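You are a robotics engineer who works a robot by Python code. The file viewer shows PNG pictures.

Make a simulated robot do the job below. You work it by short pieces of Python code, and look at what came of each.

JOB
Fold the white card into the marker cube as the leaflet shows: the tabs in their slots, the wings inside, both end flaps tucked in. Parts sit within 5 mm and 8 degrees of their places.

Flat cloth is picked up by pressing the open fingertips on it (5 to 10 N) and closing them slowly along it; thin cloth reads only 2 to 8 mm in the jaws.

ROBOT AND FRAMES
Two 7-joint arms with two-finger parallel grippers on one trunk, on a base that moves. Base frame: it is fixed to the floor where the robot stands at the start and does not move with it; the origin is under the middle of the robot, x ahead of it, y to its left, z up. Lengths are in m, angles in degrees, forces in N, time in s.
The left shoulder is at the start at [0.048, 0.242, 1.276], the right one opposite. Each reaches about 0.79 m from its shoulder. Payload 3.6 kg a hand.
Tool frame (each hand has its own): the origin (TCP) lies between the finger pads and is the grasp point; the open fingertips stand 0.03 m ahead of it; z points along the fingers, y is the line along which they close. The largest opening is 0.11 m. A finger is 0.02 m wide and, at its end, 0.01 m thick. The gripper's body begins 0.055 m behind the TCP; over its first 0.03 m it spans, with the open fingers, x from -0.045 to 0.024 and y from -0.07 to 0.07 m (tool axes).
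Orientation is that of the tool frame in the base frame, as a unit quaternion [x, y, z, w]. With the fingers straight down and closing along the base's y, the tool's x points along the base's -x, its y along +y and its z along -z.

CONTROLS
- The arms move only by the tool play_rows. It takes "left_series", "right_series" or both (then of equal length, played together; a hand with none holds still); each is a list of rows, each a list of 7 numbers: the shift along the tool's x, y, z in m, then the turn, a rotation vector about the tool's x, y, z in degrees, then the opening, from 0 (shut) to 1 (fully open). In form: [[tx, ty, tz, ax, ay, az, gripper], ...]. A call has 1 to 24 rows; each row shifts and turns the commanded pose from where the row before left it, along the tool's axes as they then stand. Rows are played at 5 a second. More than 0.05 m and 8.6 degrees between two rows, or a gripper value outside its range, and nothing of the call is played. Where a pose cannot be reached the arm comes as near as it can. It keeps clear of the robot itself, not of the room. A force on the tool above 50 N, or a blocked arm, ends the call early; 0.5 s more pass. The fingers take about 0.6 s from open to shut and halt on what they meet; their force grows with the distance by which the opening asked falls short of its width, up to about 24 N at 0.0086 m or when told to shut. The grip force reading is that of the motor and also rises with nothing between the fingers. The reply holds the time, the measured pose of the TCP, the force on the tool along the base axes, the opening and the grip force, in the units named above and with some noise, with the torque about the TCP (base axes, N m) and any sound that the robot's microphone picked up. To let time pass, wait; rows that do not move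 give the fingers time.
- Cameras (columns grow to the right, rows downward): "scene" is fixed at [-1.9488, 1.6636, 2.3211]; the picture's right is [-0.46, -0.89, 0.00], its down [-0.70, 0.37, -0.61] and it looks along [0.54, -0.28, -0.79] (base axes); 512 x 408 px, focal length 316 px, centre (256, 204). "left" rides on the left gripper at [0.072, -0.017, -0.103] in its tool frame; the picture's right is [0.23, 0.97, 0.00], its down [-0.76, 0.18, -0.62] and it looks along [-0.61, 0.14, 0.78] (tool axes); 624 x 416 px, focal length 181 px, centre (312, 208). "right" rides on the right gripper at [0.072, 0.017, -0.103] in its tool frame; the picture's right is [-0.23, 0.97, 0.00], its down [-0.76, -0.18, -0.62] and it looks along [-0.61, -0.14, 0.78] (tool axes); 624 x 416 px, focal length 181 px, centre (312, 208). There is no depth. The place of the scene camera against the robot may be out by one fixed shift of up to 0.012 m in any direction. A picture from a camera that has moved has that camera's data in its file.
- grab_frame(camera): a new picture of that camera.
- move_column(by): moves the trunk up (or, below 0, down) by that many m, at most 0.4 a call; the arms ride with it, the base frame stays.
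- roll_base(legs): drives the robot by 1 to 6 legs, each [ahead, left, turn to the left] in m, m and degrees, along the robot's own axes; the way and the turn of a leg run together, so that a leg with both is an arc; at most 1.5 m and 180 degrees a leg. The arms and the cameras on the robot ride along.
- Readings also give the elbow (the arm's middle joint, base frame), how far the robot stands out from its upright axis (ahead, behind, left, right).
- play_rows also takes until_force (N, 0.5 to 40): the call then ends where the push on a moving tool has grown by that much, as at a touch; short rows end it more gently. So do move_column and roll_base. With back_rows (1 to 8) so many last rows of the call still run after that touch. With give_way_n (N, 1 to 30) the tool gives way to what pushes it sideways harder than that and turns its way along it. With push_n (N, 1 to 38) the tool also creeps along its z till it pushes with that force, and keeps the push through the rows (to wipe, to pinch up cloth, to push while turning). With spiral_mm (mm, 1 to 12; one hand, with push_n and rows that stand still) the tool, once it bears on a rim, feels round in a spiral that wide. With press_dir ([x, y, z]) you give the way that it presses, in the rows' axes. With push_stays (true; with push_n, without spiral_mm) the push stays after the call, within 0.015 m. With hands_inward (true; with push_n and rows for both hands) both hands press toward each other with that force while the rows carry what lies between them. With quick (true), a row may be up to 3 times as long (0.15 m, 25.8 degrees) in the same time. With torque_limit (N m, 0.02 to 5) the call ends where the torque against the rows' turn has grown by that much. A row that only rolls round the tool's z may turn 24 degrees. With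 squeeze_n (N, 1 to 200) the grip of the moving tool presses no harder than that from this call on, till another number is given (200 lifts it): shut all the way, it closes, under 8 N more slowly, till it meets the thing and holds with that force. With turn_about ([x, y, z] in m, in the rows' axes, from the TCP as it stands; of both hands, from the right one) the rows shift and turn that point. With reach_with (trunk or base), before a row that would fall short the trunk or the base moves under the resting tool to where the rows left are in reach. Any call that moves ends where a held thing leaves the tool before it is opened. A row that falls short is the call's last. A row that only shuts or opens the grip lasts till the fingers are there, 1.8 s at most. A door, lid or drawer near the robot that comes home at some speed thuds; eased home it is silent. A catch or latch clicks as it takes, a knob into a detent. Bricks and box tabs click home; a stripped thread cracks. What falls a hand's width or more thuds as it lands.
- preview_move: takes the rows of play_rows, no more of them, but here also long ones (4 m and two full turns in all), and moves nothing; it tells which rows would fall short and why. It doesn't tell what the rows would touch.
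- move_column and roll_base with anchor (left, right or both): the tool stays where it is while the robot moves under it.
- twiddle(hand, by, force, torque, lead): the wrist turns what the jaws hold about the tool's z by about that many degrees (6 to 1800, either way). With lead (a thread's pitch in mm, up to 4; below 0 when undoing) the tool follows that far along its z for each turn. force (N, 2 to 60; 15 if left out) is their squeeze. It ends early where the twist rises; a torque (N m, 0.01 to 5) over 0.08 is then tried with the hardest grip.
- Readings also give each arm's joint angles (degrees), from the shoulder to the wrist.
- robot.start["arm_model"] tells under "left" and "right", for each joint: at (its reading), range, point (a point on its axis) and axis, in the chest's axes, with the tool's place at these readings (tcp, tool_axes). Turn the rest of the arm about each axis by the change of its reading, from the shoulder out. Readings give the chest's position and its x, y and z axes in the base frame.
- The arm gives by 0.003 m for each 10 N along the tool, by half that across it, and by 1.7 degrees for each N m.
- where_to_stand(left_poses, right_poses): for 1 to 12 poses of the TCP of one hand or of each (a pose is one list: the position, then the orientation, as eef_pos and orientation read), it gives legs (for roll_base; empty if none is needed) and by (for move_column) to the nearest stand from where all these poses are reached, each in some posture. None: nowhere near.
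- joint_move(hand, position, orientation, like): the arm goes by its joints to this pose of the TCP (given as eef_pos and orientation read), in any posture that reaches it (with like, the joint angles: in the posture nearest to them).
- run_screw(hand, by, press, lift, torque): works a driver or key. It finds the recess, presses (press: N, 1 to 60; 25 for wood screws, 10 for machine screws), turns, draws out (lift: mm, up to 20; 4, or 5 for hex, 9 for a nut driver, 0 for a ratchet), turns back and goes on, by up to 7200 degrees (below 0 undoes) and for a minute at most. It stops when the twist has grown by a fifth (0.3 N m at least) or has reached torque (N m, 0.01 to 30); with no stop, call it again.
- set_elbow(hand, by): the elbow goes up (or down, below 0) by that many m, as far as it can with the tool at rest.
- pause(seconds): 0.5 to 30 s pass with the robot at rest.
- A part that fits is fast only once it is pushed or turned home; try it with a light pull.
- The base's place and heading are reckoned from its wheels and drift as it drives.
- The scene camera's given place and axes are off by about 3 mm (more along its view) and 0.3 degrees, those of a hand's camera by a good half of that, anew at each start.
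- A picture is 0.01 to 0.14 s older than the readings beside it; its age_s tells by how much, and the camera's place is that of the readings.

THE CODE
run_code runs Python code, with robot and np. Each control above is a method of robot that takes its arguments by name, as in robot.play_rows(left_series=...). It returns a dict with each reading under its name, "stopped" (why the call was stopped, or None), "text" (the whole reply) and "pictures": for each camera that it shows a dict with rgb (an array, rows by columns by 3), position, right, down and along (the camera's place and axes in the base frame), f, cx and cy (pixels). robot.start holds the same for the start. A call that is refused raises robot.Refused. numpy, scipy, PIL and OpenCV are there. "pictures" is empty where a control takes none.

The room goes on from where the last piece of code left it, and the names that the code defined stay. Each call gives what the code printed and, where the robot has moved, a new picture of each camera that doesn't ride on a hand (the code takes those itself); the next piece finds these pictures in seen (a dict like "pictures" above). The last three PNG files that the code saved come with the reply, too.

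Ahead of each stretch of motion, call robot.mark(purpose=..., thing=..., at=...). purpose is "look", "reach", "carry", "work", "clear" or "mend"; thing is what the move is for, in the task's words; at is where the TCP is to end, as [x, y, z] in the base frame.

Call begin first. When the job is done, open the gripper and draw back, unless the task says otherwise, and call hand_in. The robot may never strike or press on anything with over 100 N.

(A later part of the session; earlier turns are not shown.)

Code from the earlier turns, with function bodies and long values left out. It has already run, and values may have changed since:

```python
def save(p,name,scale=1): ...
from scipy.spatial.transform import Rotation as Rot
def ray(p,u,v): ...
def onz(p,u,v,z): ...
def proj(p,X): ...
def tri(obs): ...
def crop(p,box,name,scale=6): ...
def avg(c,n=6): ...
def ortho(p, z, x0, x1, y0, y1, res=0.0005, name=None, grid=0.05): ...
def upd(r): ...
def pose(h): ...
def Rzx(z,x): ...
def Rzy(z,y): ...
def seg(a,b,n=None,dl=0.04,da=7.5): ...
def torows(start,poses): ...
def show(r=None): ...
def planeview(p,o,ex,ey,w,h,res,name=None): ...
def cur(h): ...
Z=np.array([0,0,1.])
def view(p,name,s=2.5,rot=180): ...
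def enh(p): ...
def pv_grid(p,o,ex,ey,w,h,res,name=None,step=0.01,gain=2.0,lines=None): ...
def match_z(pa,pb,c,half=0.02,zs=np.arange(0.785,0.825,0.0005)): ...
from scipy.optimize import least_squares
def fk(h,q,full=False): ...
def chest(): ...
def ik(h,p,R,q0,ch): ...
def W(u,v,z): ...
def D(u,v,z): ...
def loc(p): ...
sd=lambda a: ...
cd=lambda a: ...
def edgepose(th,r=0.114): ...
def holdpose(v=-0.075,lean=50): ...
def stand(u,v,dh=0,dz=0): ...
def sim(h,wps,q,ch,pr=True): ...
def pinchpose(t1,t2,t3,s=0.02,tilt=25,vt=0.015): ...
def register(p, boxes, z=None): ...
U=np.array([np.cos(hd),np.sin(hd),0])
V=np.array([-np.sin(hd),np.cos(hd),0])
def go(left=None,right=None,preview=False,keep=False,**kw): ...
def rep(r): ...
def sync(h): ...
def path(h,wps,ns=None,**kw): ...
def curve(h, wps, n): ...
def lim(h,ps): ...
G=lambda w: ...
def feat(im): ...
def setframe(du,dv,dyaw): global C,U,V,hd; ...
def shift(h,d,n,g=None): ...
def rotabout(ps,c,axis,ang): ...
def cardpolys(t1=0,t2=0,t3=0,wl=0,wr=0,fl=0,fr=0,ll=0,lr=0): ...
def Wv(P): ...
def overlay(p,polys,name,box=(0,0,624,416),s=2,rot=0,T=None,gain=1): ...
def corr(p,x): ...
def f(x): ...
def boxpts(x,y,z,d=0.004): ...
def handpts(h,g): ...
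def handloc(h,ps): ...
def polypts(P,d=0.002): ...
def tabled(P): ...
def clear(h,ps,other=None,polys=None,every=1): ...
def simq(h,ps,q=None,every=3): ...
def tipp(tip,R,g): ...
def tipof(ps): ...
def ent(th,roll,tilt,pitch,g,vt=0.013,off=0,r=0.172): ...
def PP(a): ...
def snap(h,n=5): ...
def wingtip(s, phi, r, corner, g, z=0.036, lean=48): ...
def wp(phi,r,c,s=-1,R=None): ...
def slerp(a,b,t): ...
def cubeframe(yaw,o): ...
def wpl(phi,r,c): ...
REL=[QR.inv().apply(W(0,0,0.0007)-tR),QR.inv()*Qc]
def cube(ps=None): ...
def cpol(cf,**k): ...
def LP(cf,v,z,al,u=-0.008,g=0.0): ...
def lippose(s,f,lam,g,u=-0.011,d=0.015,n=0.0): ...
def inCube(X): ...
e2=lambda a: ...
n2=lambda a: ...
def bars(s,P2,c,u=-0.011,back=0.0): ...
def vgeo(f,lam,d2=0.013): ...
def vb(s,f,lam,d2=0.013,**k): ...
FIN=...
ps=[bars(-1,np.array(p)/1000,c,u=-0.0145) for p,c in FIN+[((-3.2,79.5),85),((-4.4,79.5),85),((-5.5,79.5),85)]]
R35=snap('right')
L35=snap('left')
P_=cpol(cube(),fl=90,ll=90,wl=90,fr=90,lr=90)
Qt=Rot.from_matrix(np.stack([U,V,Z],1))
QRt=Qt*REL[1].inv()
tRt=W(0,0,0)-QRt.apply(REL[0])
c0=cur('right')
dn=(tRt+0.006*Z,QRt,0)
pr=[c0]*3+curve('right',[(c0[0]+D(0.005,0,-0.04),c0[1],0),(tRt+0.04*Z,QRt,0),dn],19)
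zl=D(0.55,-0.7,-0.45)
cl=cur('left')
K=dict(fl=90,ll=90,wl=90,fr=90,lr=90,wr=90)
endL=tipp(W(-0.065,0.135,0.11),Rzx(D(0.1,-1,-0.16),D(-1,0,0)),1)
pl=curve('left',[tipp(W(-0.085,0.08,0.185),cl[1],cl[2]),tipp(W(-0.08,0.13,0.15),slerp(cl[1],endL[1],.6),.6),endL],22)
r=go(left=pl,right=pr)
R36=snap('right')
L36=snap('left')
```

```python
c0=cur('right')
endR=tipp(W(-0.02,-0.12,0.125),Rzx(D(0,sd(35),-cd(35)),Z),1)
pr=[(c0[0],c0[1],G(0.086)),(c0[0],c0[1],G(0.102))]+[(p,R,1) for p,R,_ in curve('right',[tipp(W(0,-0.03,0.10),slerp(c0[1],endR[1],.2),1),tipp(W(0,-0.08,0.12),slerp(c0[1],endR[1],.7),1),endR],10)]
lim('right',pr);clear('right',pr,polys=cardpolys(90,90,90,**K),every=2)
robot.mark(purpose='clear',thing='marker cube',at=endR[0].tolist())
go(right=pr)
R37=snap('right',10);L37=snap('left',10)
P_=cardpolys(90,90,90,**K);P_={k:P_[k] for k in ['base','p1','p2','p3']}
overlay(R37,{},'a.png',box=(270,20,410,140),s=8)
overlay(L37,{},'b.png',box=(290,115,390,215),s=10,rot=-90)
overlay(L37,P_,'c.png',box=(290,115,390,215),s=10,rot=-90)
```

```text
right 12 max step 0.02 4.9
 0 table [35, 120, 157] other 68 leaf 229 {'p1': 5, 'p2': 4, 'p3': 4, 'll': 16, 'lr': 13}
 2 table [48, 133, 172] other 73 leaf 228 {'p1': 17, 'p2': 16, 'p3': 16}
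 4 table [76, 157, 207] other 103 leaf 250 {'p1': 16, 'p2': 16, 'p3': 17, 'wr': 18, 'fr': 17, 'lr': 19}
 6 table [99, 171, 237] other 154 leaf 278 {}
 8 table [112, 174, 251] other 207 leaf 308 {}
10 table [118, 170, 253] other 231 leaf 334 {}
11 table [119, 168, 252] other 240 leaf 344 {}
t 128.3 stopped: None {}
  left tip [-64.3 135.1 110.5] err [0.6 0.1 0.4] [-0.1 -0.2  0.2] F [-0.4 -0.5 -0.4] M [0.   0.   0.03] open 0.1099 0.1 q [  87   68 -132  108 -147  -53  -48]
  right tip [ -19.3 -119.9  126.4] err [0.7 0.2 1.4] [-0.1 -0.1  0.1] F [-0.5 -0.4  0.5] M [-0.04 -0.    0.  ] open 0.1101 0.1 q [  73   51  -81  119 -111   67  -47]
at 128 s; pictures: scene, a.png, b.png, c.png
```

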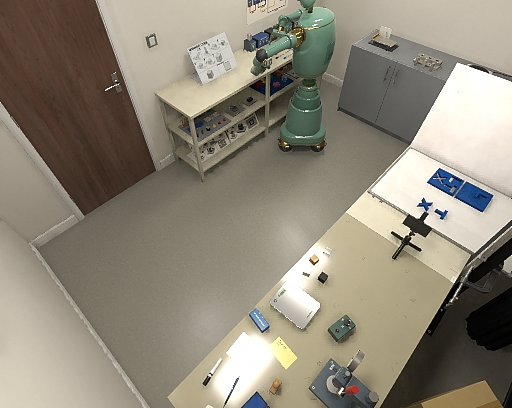

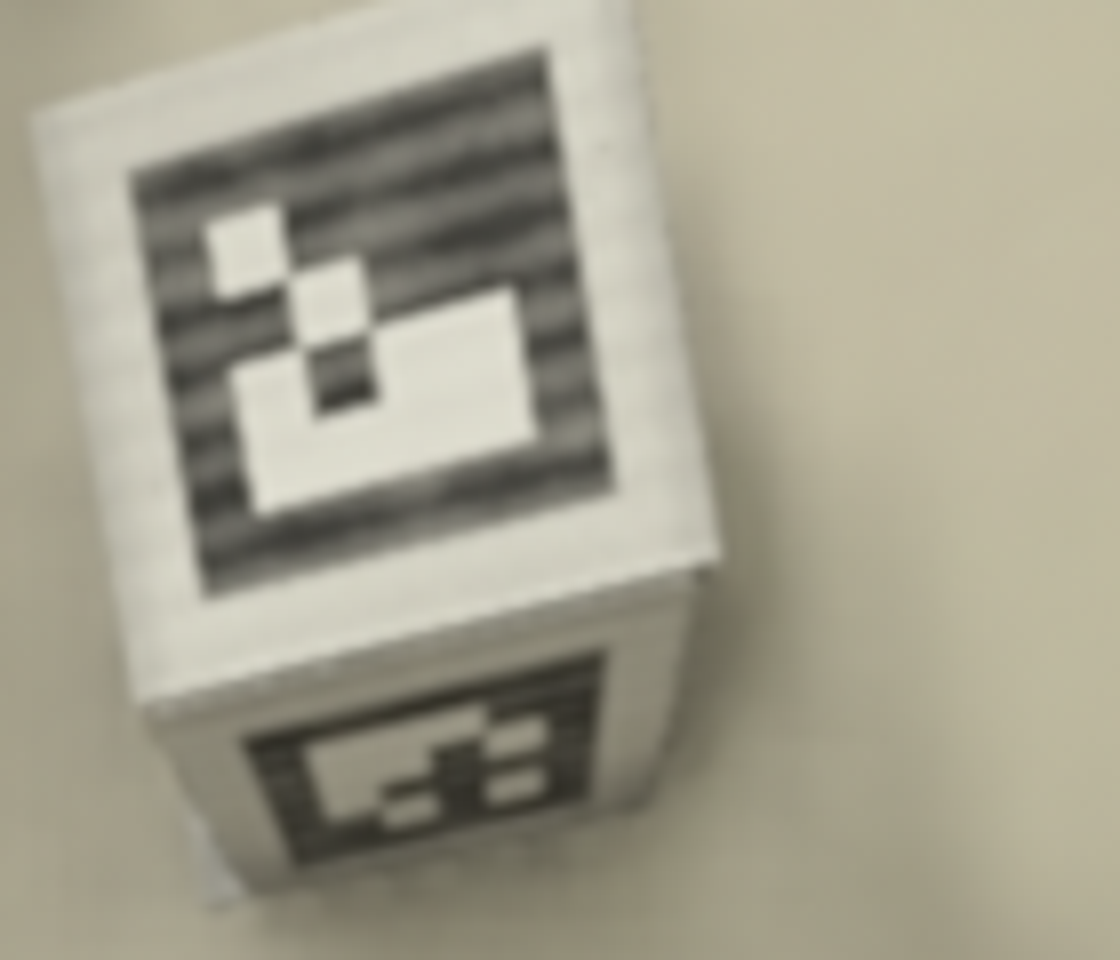

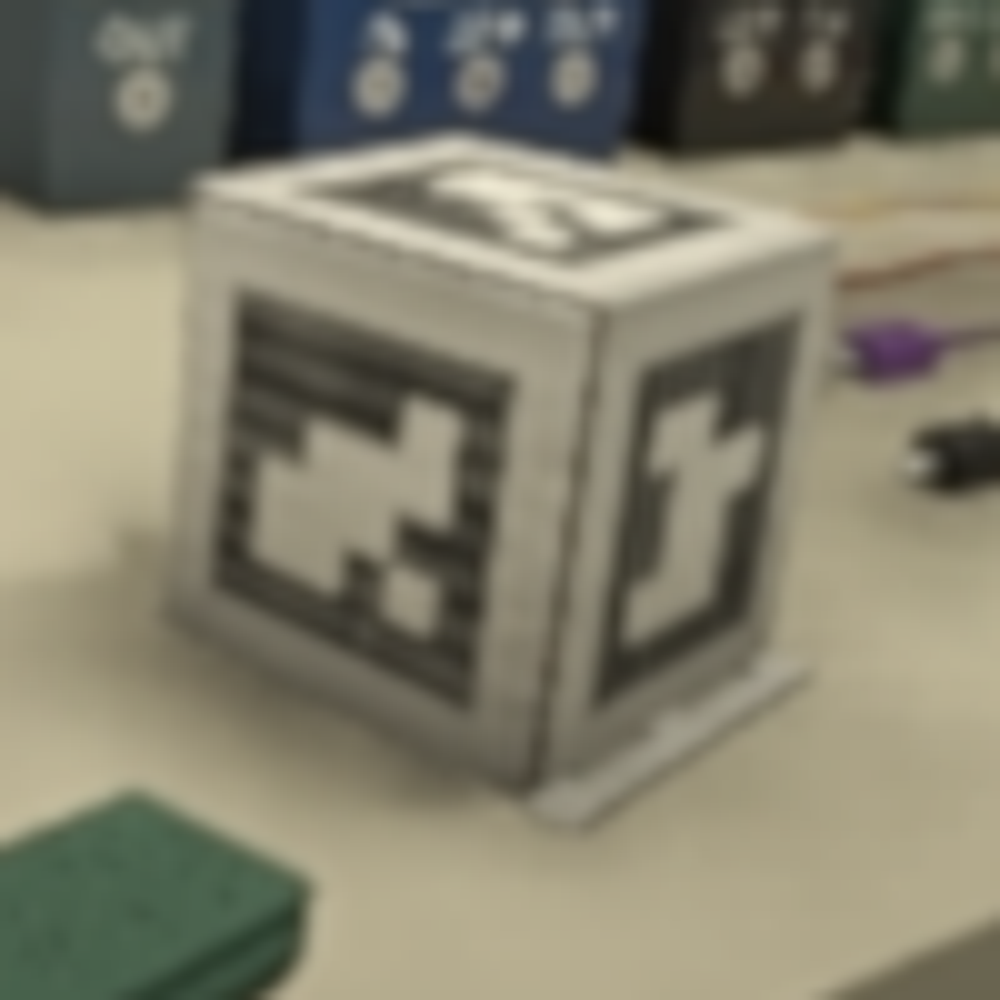

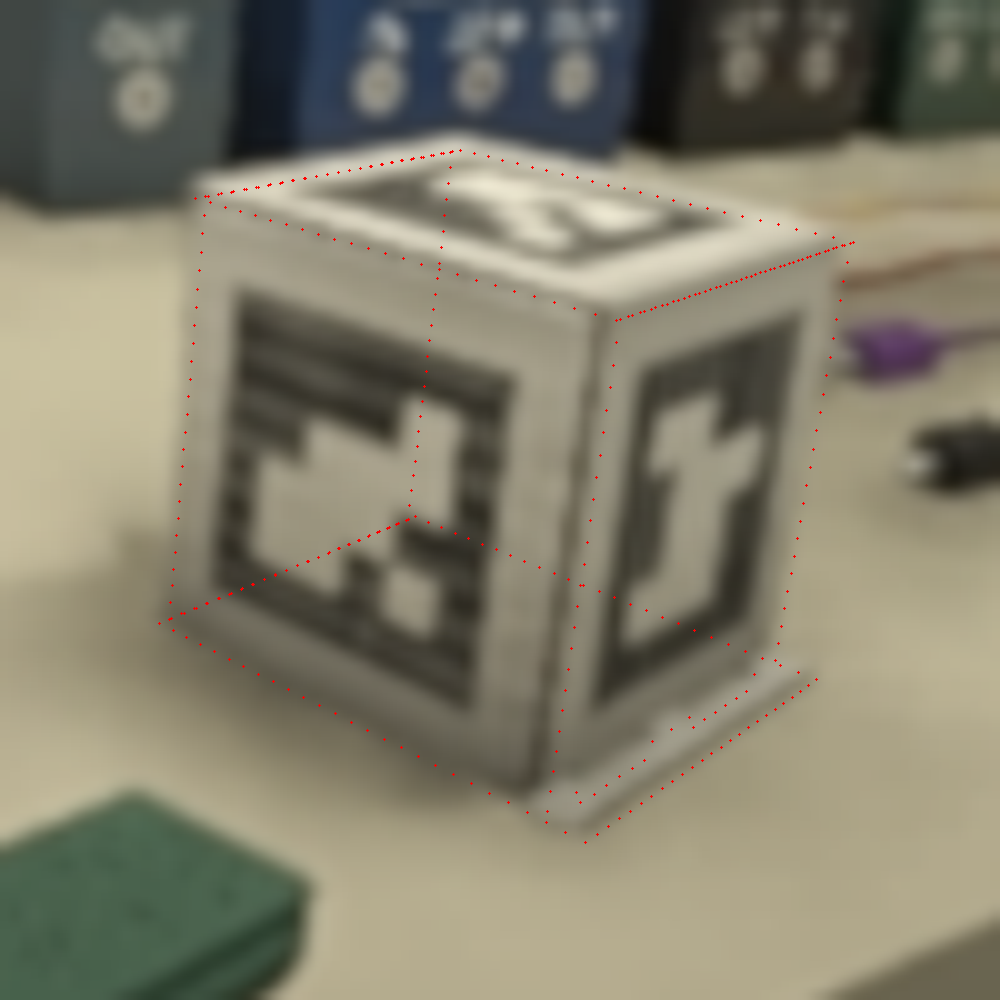

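```python
r=upd(robot.pause(seconds=3));print(r.get('heard'))
R38=snap('right',12);L38=snap('left',12)
def edges_quad(p,q):
    from scipy.ndimage import map_coordinates as mc
    g=np.asarray(p['rgb']).mean(2);q=np.array(q,float);c=q.mean(0);ls=[]
    for i in range(4):
        a,b=q[i],q[(i+1)%4];t=(b-a)/np.linalg.norm(b-a);n=np.array([-t[1],t[0]]);n*=np.sign(n@(a-c));P=[]
        for k in np.linspace(.12,.88,14):
            s=np.linspace(-1.6,1.6,33);X=a+(b-a)*k+s[:,None]*n;v=mc(g,[X[:,1]-.5,X[:,0]-.5],order=3);d=np.maximum(np.gradient(v),0)**3
            P.append(a+(b-a)*k+n*(s@d/d.sum()))
        P=np.array(P);m=P.mean(0);nn=np.linalg.svd(P-m)[2][1];ls.append([*nn,-nn@m])
    o=[np.cross(ls[i-1],ls[i]) for i in range(4)];return np.array([x[:2]/x[2] for x in o])
cR=lambda q:np.array(q)/8+[270,20]
cL=lambda q:np.array([[290+y/10,215-x/10] for x,y in q])
def fit(p,quads):
    def f(x):
        du,dv,dz,yaw,m,fa,sh=x;Q=Rot.from_euler('z',yaw,degrees=True);r=[]
        for kind,q in quads:
            if kind=='top': P=[[a*m+76*sd(sh),b*m,77.45] for a,b in [(-1,1),(1,1),(1,-1),(-1,-1)]]
            elif kind=='front': P=[[-38.75+(38.5+b*m)*sd(sh),a*m,39.2+b*m] for a,b in [(1,1),(-1,1),(-1,-1),(1,-1)]]
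            else:
                s=1 if kind=='L' else -1
                P=[[s*a*m,s*(38.75+(37+b*m)*cd(fa)),.7+(37+b*m)*sd(fa)] for a,b in [(1,1),(-1,1),(-1,-1),(1,-1)]]
            r.append((proj(p,Wv((Q.apply(P)+[du,dv,dz])/1000))-q).ravel())
        return np.r_[np.concatenate(r),dz*0.2]
    s=least_squares(f,[0,0,0,0,26.5,90,0]);print('du dv dz yaw half-marker flap shear',s.x.round(1),'rms',np.std(s.fun).round(2))
for p in (R37,R38):
    fit(p,[('top',edges_quad(p,cR([(128,172),(548,45),(614,490),(205,600)]))),('R',edges_quad(p,cR([(243,740),(607,648),(590,798),(297,868)])))])
for p in (L37,L38):
    fit(p,[('L',edges_quad(p,cL([(240,290),(515,378),(470,712),(215,588)]))),('front',edges_quad(p,cL([(642,368),(803,312),(755,605),(597,705)])))])
pv_grid(R38,W(0,0,0.0755),U,V,(-0.05,0.05),(-0.06,0.05),0.00012,'a.png',step=0.005,gain=1.5);
view(R38,'b.png',2,0)
```

```text
None
du dv dz yaw half-marker flap shear [ 1.9 -0.3  1.4 -0.7 27.  88.9  1.1] rms 0.46
du dv dz yaw half-marker flap shear [ 1.9 -1.4  1.7 -0.7 26.8 89.2  1. ] rms 0.43
du dv dz yaw half-marker flap shear [ 2.6 -2.3 -0.1 -0.4 26.5 90.   0.4] rms 0.26
du dv dz yaw half-marker flap shear [ 2.6 -2.5 -0.1 -0.4 26.5 90.   0.4] rms 0.26
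at 131 s; pictures: scene, a.png, b.png
```

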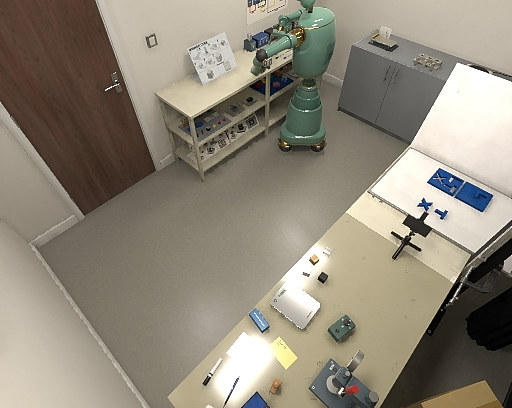

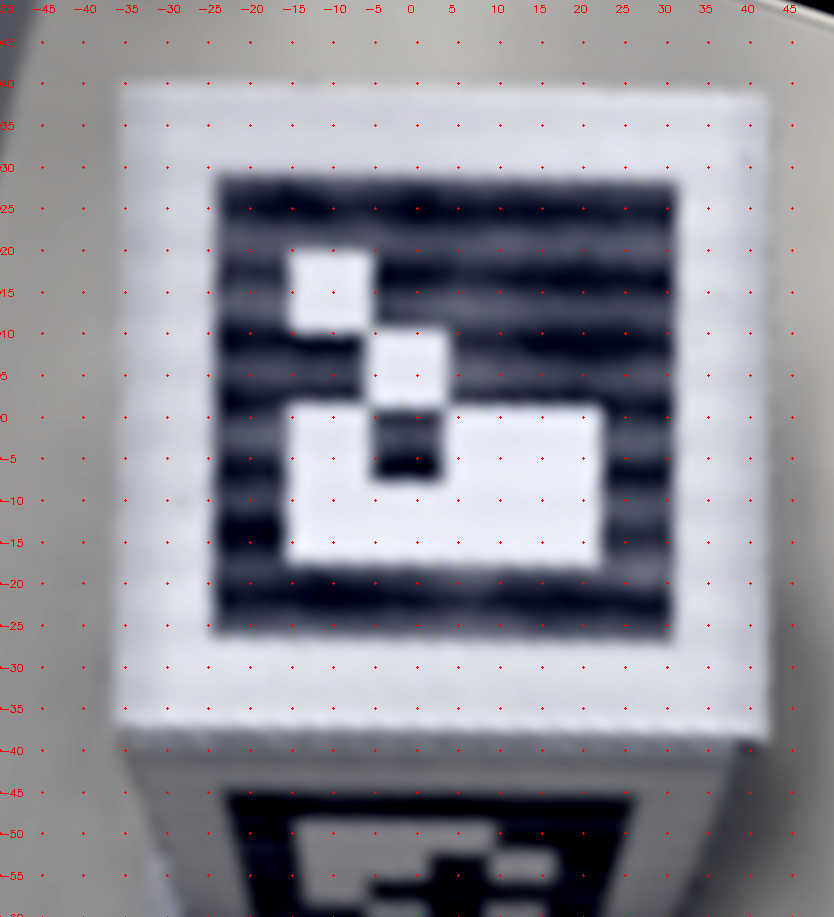

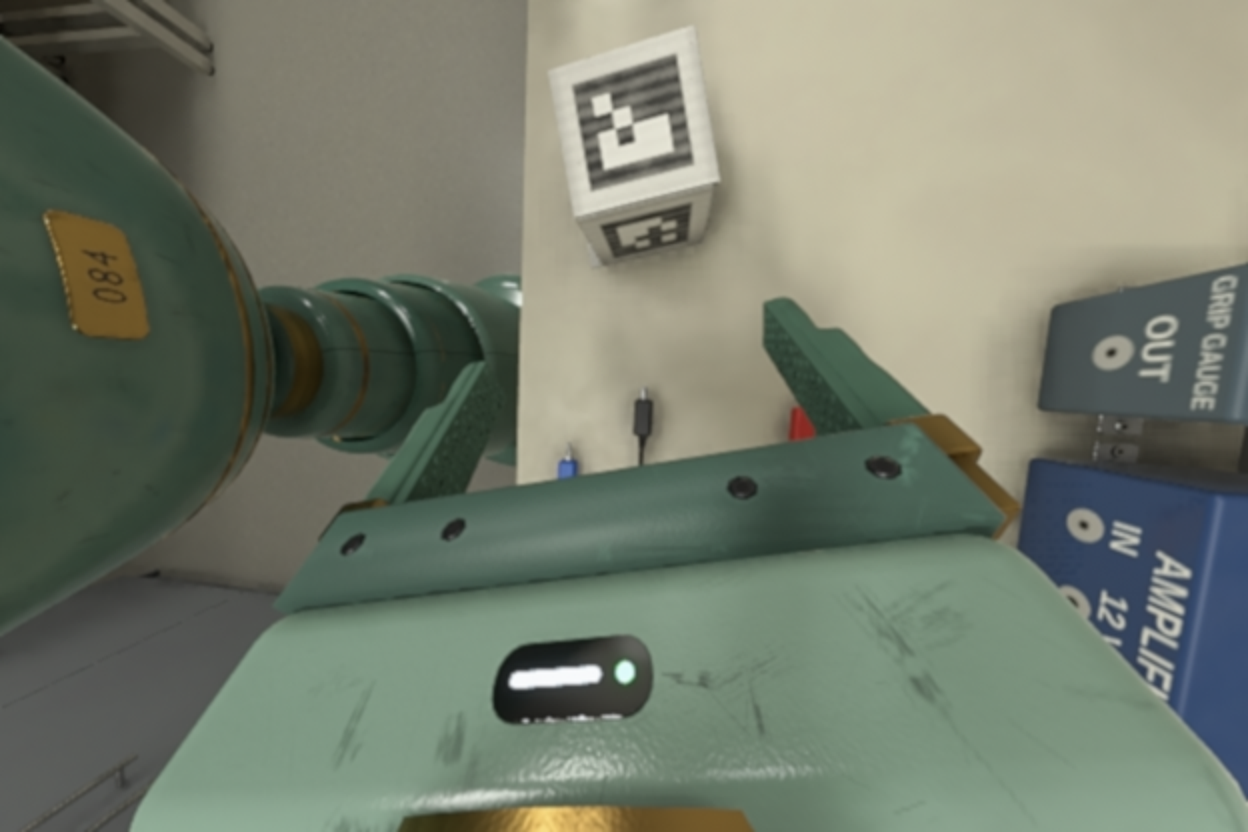

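Request:
hand_in()

```text
Handed in.
```

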